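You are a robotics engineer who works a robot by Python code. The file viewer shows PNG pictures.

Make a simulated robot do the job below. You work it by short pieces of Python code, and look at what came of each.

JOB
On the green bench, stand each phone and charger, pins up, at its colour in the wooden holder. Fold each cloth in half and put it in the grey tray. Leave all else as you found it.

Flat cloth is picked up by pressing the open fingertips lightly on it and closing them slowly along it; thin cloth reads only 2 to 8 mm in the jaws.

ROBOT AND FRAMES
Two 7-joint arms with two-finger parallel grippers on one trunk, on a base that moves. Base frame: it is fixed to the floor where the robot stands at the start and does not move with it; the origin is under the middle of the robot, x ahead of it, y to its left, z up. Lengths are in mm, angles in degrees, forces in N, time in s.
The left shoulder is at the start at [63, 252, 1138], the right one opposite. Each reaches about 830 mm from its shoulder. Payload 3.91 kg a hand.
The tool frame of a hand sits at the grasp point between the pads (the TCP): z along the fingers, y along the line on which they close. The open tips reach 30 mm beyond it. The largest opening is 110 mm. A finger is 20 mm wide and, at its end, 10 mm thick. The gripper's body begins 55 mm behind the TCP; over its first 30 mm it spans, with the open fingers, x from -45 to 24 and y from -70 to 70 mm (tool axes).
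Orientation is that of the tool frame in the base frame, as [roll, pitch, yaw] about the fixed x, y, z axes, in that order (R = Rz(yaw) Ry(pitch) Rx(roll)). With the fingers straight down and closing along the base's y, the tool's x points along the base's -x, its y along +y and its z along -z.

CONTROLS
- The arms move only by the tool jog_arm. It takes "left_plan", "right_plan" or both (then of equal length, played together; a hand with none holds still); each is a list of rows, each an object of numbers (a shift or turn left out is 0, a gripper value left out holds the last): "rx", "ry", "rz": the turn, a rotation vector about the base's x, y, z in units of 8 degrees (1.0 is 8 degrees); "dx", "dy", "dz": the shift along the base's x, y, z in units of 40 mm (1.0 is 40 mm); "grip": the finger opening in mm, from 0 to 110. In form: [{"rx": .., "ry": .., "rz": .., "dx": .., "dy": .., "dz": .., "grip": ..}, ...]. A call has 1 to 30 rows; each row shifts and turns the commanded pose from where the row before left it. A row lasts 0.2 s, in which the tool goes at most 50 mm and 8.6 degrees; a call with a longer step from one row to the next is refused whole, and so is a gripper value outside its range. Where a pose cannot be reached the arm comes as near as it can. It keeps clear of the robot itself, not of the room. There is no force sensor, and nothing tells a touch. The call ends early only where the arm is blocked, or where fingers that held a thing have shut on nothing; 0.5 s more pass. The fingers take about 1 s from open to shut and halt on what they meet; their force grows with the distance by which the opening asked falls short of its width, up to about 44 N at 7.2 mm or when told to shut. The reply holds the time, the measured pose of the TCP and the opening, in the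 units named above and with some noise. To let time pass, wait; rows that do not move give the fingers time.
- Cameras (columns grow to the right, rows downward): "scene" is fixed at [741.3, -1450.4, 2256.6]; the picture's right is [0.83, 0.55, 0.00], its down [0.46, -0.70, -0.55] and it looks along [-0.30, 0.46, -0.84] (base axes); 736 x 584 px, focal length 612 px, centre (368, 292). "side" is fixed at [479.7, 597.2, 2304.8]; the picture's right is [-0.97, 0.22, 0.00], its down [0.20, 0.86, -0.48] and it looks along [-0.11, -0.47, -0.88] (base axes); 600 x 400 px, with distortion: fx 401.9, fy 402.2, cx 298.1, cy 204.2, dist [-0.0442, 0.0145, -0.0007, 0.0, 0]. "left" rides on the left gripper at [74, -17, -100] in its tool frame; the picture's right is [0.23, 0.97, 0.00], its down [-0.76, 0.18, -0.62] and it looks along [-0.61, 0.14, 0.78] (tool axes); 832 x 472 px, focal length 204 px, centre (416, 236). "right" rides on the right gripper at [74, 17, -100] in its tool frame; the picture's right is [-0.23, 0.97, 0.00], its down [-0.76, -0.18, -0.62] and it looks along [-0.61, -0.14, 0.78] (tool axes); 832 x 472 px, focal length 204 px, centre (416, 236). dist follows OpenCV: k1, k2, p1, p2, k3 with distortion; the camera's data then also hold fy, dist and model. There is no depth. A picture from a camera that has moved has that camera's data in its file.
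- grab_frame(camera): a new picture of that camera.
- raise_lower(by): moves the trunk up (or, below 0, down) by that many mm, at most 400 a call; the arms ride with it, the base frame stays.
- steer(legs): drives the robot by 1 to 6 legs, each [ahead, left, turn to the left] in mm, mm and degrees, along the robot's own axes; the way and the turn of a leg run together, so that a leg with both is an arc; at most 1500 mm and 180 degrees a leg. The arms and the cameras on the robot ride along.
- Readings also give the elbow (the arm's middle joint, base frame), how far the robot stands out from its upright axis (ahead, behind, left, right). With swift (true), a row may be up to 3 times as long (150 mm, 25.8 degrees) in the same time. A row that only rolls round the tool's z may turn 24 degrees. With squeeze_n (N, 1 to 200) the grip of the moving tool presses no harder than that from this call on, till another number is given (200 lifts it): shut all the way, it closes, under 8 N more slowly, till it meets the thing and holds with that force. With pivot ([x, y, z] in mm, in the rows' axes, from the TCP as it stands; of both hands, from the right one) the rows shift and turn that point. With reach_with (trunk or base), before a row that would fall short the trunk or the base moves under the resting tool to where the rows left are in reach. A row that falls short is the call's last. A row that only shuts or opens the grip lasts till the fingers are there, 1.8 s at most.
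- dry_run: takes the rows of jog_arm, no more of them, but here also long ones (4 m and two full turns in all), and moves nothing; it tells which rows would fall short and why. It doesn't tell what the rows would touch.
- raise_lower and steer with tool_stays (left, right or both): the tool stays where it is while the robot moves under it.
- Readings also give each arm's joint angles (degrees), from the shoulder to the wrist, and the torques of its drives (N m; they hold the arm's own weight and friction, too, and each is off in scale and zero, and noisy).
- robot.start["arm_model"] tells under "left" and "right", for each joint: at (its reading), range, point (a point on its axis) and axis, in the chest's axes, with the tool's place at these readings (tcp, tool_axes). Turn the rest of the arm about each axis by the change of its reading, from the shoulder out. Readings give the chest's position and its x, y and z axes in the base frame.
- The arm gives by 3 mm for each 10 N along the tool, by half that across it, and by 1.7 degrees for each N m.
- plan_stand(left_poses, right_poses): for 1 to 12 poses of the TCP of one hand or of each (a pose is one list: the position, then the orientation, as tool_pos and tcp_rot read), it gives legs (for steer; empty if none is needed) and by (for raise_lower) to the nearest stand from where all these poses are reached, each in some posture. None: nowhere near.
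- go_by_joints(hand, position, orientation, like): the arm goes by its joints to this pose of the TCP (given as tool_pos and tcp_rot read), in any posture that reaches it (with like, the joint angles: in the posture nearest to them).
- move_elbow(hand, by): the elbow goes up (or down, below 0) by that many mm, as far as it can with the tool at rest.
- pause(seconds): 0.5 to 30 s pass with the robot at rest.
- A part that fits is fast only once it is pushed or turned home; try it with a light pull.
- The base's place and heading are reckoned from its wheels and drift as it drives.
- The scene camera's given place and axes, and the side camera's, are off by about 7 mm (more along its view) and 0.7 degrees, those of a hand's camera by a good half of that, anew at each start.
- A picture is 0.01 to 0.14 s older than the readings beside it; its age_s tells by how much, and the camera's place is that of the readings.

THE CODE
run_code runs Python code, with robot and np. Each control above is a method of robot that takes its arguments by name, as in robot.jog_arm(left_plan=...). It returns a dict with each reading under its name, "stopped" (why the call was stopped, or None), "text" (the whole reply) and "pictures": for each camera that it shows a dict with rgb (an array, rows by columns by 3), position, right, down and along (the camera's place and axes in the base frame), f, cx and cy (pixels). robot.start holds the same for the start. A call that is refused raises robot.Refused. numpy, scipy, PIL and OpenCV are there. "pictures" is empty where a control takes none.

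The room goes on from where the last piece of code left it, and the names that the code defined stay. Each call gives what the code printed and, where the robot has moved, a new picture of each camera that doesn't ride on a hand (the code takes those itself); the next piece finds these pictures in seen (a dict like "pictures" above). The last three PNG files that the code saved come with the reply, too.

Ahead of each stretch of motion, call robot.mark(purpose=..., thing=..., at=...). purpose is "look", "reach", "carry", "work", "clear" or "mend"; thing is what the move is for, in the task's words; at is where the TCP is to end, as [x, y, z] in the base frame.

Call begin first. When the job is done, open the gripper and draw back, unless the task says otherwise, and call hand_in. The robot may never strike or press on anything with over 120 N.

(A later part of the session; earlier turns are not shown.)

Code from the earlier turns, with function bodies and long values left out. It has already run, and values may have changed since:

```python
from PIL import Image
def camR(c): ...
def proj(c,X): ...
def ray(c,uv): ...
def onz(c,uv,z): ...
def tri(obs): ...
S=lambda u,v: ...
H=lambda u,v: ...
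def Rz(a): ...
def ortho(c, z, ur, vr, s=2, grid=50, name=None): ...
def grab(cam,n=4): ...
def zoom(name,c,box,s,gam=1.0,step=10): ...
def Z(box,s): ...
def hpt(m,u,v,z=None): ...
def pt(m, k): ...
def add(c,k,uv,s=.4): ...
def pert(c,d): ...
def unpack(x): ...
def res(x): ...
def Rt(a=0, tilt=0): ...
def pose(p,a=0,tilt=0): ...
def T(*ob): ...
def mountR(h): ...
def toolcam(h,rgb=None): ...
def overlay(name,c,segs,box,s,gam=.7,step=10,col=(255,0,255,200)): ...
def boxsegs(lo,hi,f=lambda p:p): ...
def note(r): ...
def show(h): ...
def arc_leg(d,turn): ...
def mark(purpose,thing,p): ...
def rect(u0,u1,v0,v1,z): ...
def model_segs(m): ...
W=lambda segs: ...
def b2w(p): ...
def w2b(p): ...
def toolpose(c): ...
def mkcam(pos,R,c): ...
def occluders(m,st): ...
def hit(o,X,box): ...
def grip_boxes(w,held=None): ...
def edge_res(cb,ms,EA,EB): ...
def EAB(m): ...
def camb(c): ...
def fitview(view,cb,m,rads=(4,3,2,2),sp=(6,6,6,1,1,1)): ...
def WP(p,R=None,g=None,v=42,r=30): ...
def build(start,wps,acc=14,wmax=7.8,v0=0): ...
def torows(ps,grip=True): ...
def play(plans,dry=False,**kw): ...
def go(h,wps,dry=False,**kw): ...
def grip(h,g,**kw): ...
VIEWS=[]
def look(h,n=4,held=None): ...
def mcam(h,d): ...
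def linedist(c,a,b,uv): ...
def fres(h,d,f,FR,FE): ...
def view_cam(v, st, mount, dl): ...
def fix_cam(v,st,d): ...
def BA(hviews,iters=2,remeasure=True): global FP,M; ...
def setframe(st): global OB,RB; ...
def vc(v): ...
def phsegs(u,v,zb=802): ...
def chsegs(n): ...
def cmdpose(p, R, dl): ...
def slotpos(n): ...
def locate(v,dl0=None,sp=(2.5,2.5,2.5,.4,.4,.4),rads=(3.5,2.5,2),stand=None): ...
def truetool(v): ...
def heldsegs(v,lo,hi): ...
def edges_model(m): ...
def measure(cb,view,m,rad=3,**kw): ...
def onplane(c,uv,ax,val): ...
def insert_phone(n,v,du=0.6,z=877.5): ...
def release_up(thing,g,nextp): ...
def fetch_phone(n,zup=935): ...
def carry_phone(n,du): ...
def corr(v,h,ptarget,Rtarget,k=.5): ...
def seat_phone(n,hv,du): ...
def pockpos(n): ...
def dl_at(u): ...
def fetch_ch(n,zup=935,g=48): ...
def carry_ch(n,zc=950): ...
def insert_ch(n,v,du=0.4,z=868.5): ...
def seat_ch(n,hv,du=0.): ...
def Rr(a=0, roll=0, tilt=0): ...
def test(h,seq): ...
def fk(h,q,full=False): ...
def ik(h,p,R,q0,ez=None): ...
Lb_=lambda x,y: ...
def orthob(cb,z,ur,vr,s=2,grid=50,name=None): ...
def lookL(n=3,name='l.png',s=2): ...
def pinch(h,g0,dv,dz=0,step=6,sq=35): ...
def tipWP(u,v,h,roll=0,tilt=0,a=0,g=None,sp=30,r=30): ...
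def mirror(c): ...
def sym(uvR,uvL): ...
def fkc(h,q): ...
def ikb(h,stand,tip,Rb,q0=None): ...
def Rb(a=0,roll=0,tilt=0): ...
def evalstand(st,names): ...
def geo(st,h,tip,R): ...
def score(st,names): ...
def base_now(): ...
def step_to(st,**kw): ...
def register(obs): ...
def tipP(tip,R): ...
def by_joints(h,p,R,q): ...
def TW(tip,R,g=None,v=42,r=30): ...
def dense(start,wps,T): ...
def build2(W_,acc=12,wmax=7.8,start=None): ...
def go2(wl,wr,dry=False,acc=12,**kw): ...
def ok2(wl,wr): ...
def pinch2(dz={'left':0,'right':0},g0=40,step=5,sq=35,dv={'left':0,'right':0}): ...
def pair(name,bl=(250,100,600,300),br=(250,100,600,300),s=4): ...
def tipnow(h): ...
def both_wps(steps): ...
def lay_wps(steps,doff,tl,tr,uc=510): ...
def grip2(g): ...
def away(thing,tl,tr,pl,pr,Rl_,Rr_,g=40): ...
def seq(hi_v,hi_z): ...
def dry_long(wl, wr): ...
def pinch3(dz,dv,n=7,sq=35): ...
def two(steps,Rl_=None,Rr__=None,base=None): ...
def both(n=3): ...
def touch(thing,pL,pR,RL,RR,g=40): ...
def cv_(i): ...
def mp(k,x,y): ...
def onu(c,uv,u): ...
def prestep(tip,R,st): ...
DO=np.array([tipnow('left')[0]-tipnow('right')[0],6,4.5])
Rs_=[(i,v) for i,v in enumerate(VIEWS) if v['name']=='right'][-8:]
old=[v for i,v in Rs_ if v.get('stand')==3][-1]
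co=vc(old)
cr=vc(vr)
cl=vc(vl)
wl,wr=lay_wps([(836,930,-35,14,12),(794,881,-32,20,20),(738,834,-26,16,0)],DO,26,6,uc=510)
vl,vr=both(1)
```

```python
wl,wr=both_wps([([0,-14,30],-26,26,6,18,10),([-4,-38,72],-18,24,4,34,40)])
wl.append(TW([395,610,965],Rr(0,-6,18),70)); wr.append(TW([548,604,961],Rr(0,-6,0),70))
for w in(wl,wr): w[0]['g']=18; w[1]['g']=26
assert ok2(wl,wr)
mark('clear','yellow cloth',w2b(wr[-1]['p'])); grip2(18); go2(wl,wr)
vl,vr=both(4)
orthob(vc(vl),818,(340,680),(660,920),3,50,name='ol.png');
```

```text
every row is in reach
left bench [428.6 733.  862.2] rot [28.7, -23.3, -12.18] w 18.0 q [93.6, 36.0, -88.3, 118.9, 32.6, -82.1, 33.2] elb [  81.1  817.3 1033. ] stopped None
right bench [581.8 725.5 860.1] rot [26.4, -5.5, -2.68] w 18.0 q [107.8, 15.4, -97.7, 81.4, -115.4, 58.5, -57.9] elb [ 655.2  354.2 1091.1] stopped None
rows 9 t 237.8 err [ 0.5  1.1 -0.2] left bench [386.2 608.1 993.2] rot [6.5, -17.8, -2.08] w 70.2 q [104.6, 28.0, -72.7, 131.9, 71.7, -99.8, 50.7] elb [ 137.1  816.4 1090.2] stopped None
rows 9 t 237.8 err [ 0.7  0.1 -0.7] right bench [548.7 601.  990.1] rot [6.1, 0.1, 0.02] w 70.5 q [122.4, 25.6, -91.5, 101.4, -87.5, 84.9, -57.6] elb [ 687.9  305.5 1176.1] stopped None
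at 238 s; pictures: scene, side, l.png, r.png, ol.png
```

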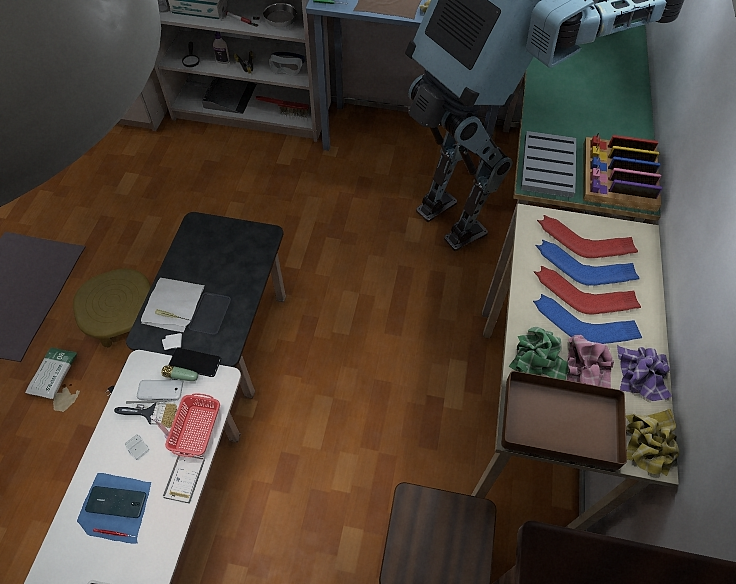

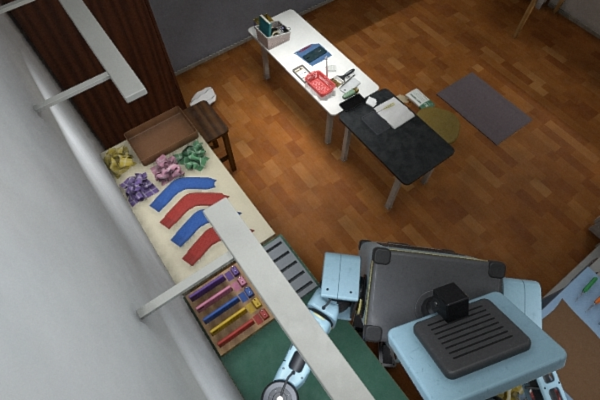

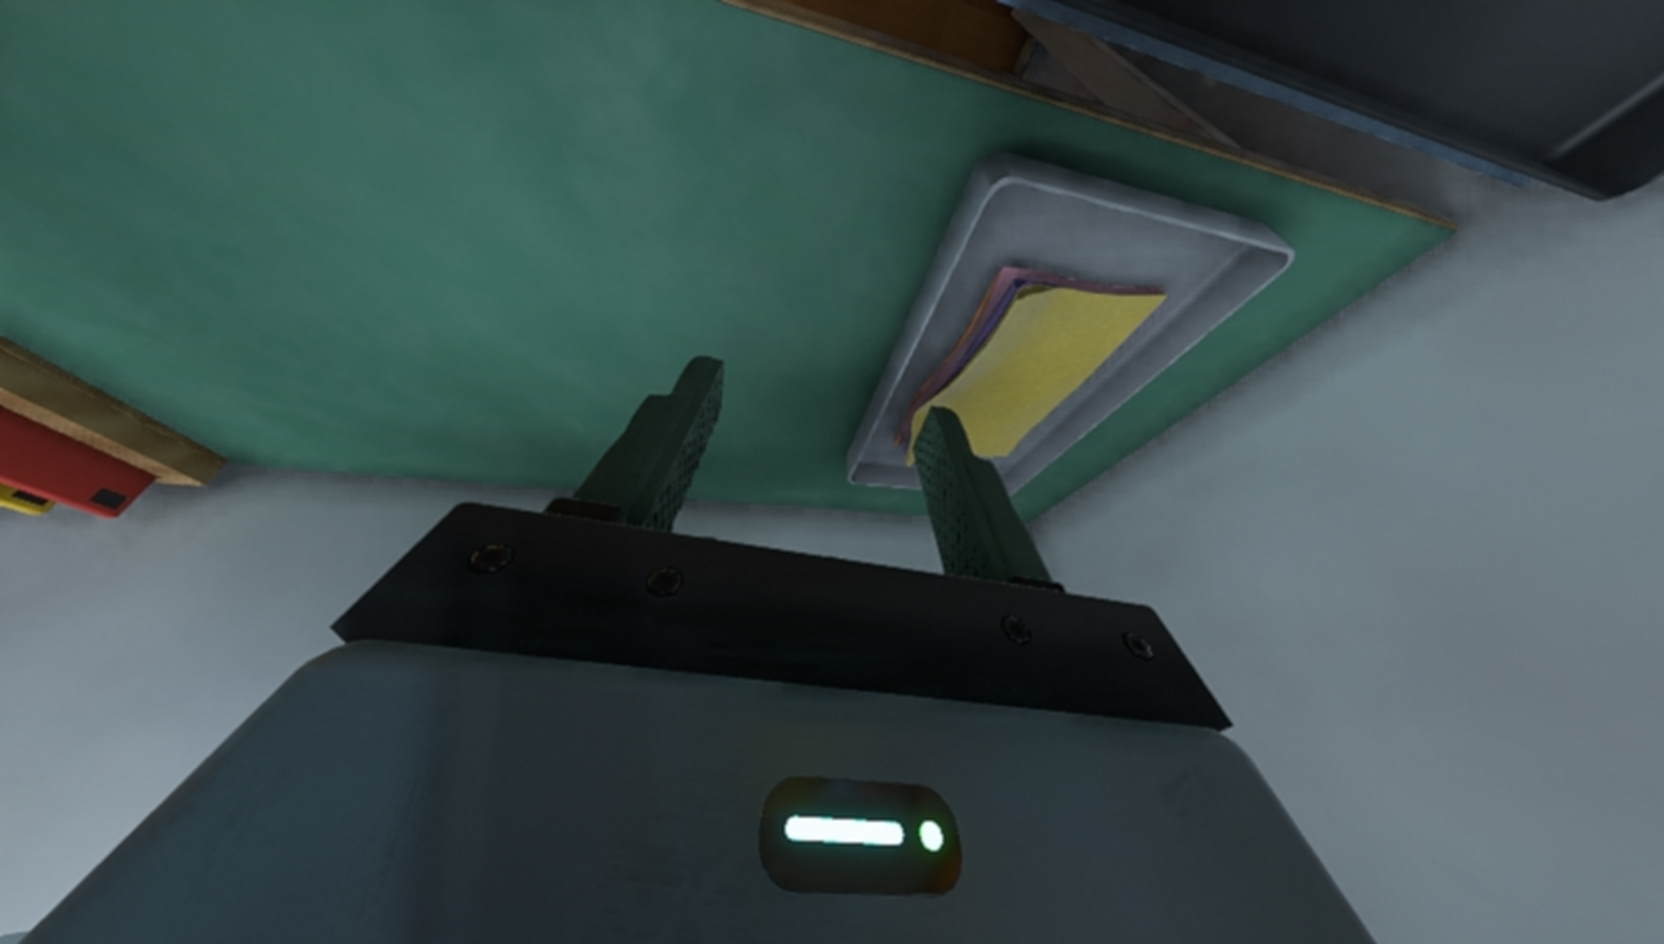

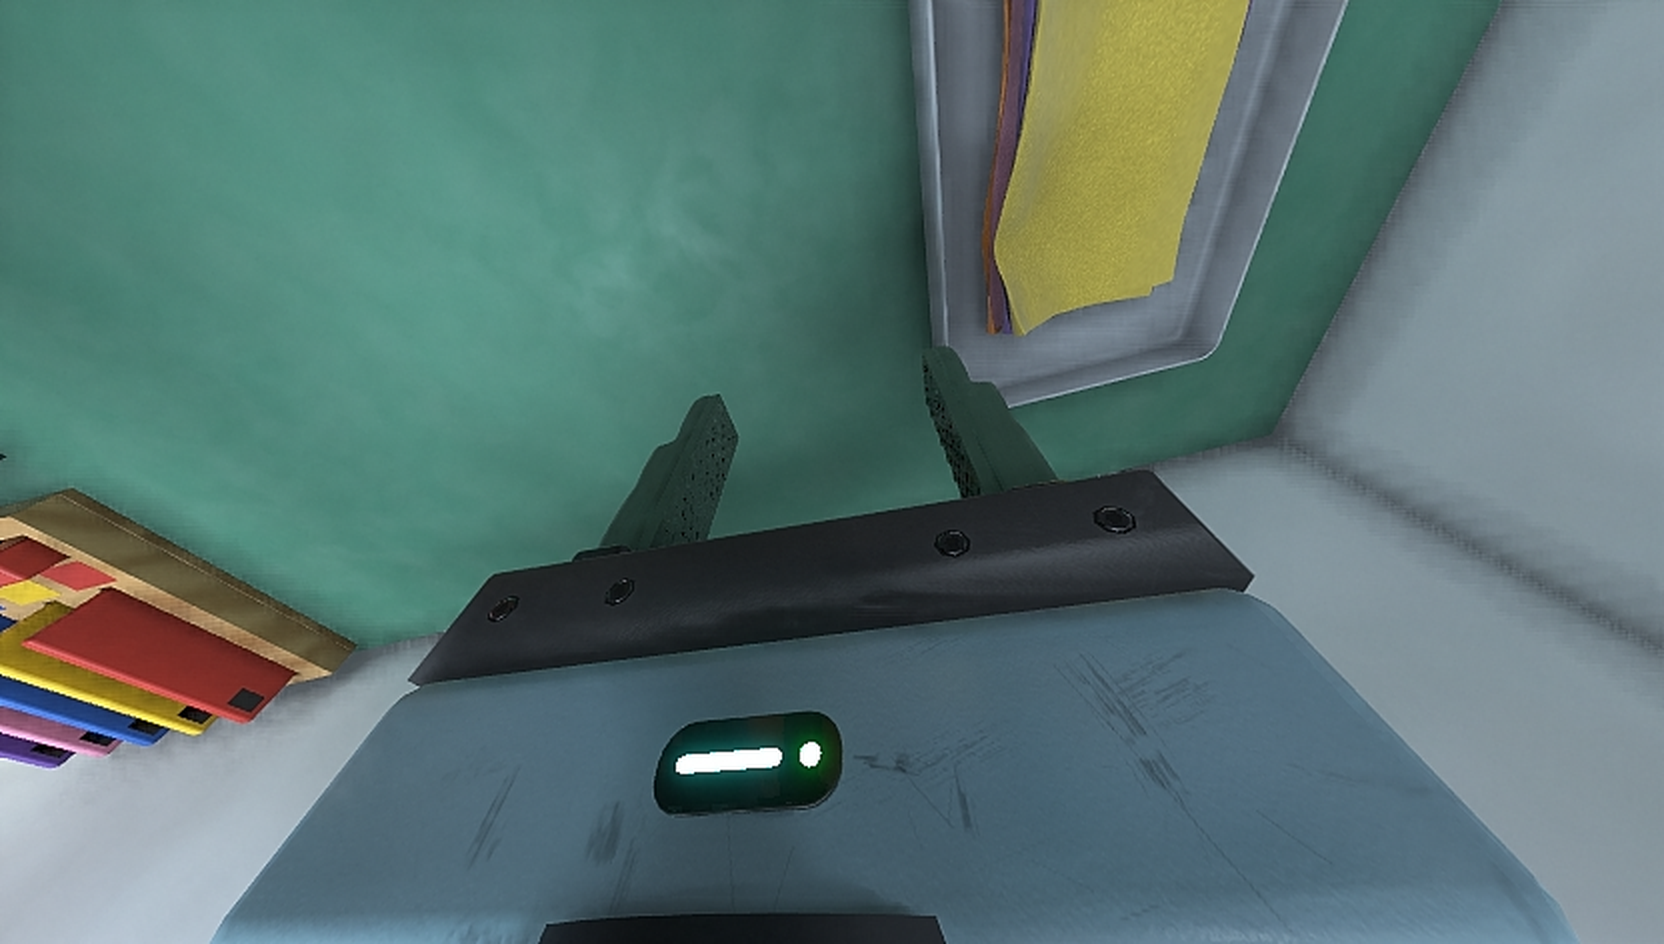

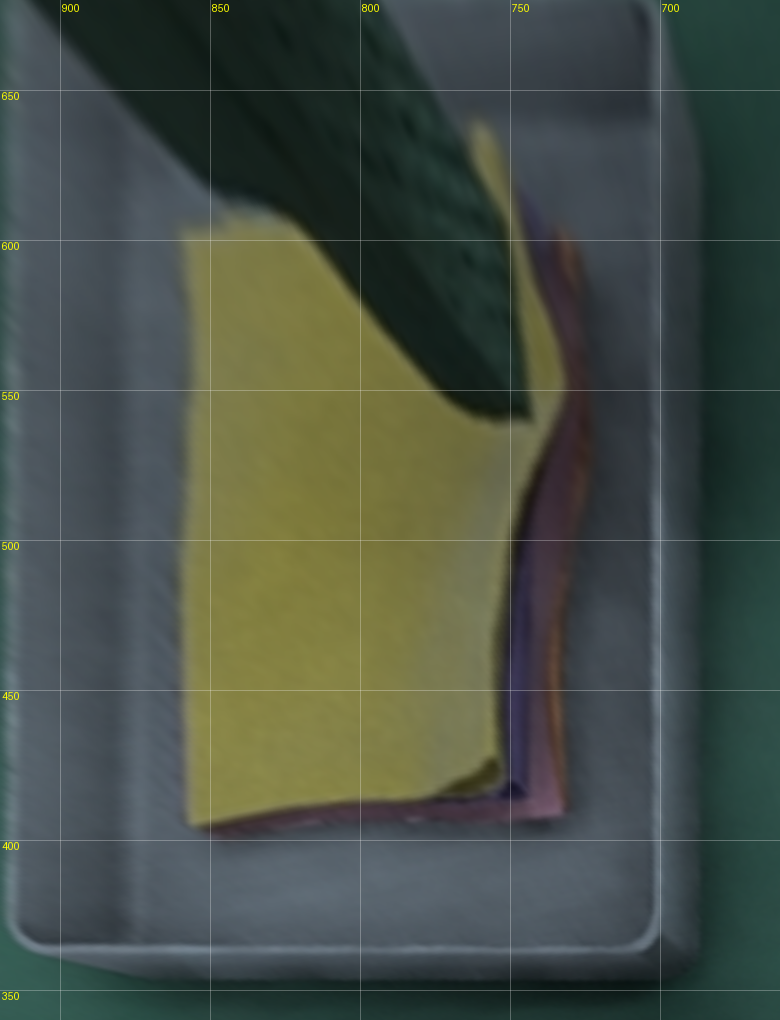

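```python
cl,cr=vc(vl),vc(vr)
print('yellow fold end',tri([(cl,H(908,465)),(cr,H(1021,334))]),'free',tri([(cl,H(1006,457)),(cr,H(1173,281))]))
sc=grab('scene',6); sd=grab('side',6)
a=zoom(None,sc,(510,115,680,225),6,.75,50); b=zoom(None,sd,(175,230,345,365),6,.75,50)
im=Image.new('RGB',(a.width,a.height+b.height)); im.paste(a,(0,0)); im.paste(b,(0,a.height)); im.save('z1.png')
s0=robot.start['pictures']; 
im=Image.new('RGB',(1472,984)); im.paste(Image.fromarray(s0['scene']['rgb']),(0,0)); im.paste(Image.fromarray(sc['rgb']),(736,0)); im.paste(Image.fromarray(s0['side']['rgb']),(0,584)); im.paste(Image.fromarray(sd['rgb']),(736,584)); im.save('cmp.png')
v4_=look('right',6); zoom('z2.png',v4_,(470,0,660,200),5,.8,50);
```

```text
yellow fold end (array([599.4, 738. , 843.3]), [array([-1. , -0.3]), array([ 1.6, -0.4])]) free (array([601.1, 855.1, 819.2]), [array([-0.9, -0.4]), array([ 1.9, -0.4])])
at 238 s; pictures: z1.png, cmp.png, z2.png
```

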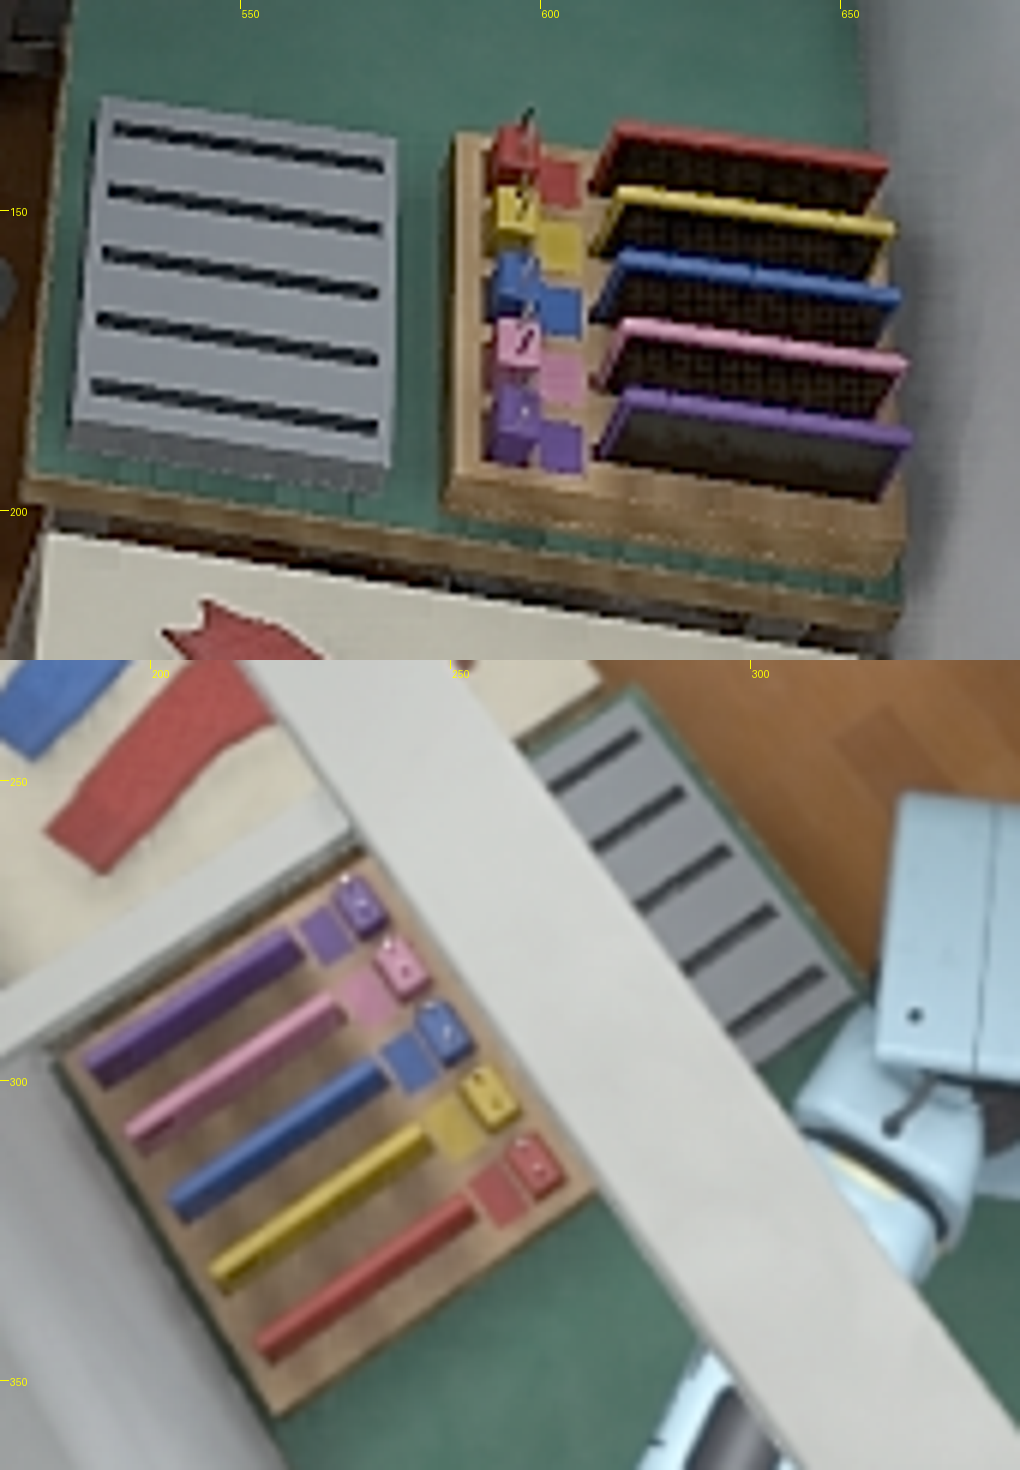

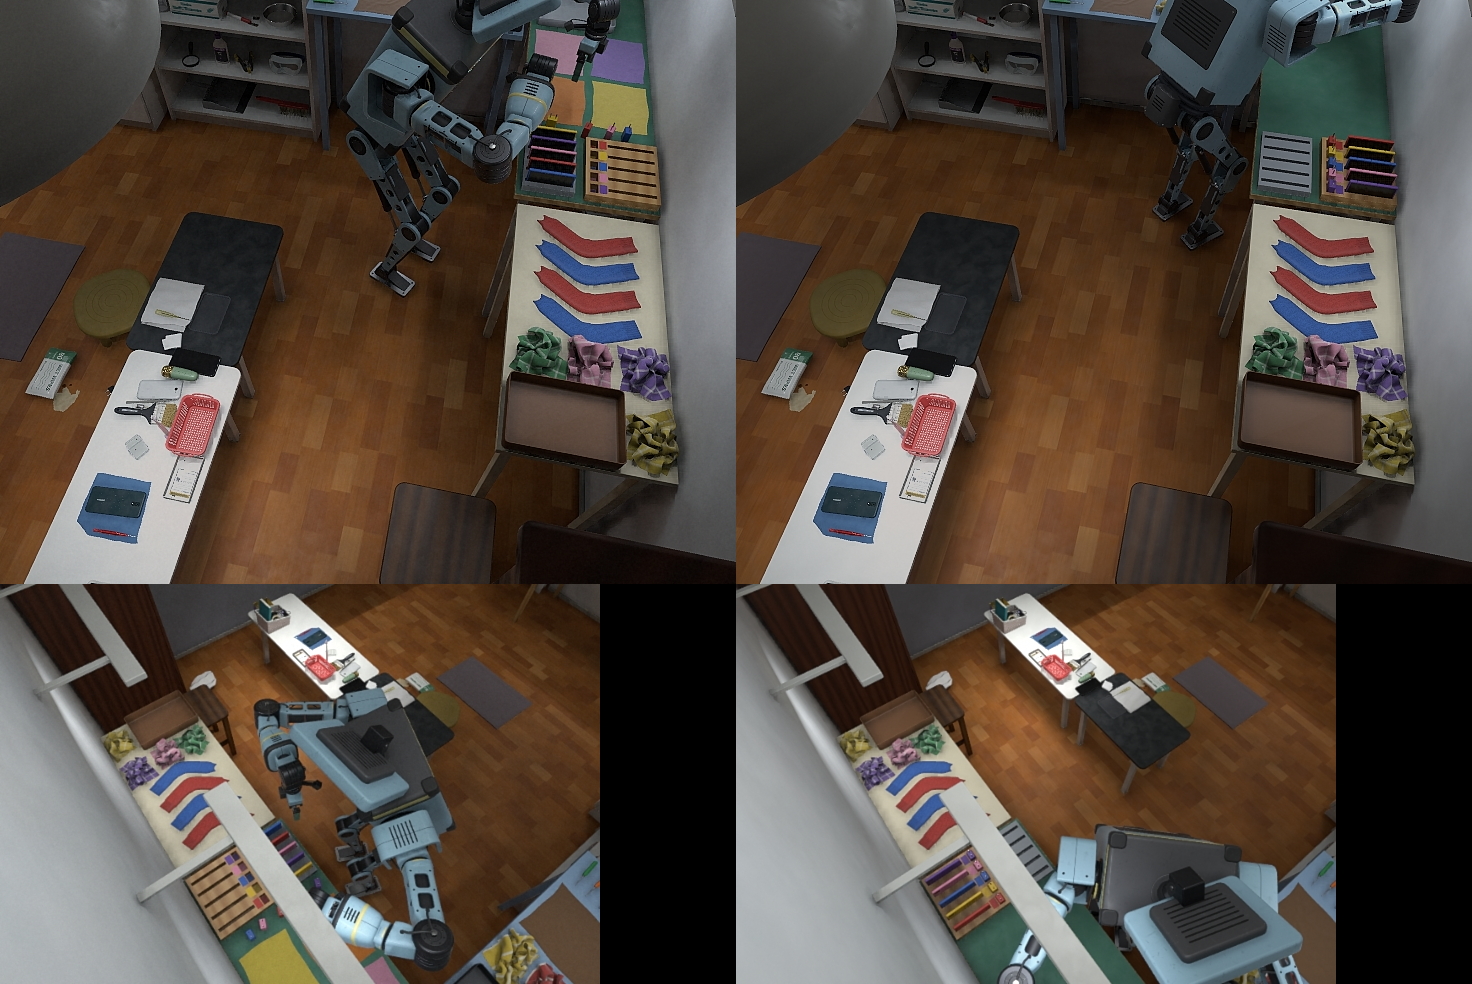

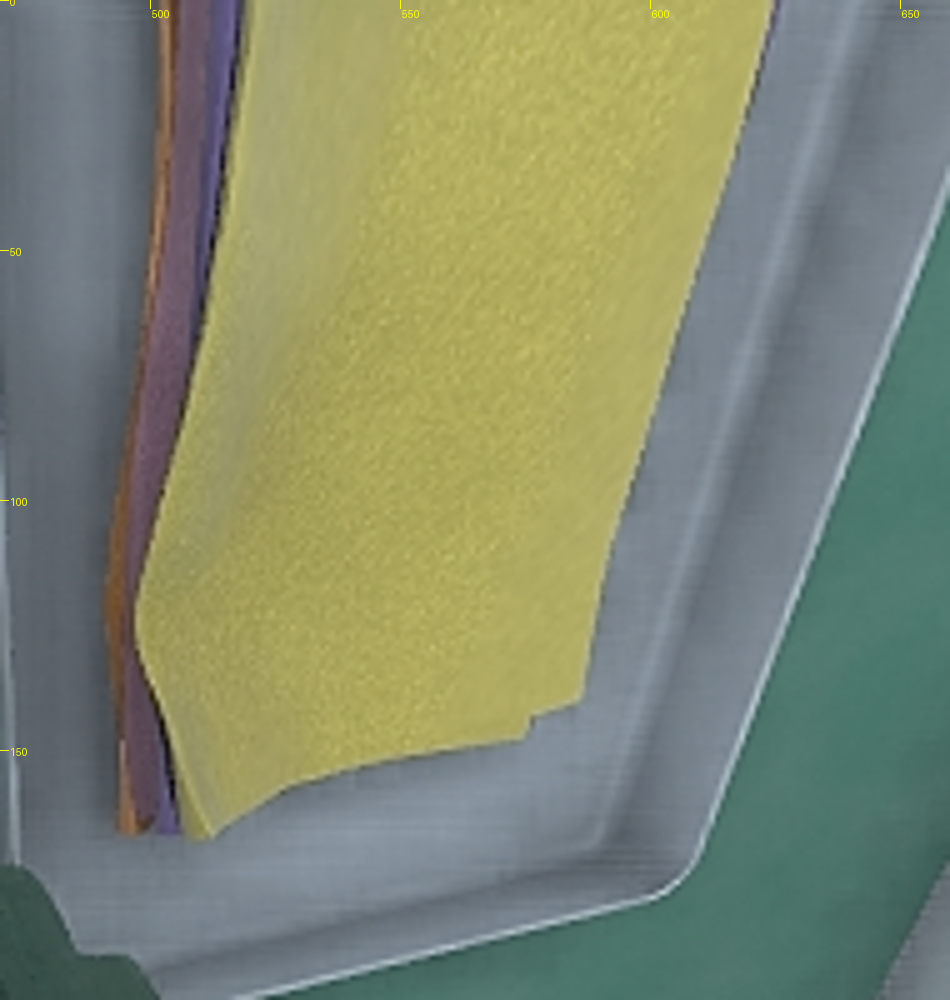

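Request:
hand_in()

```text
Handed in.
```

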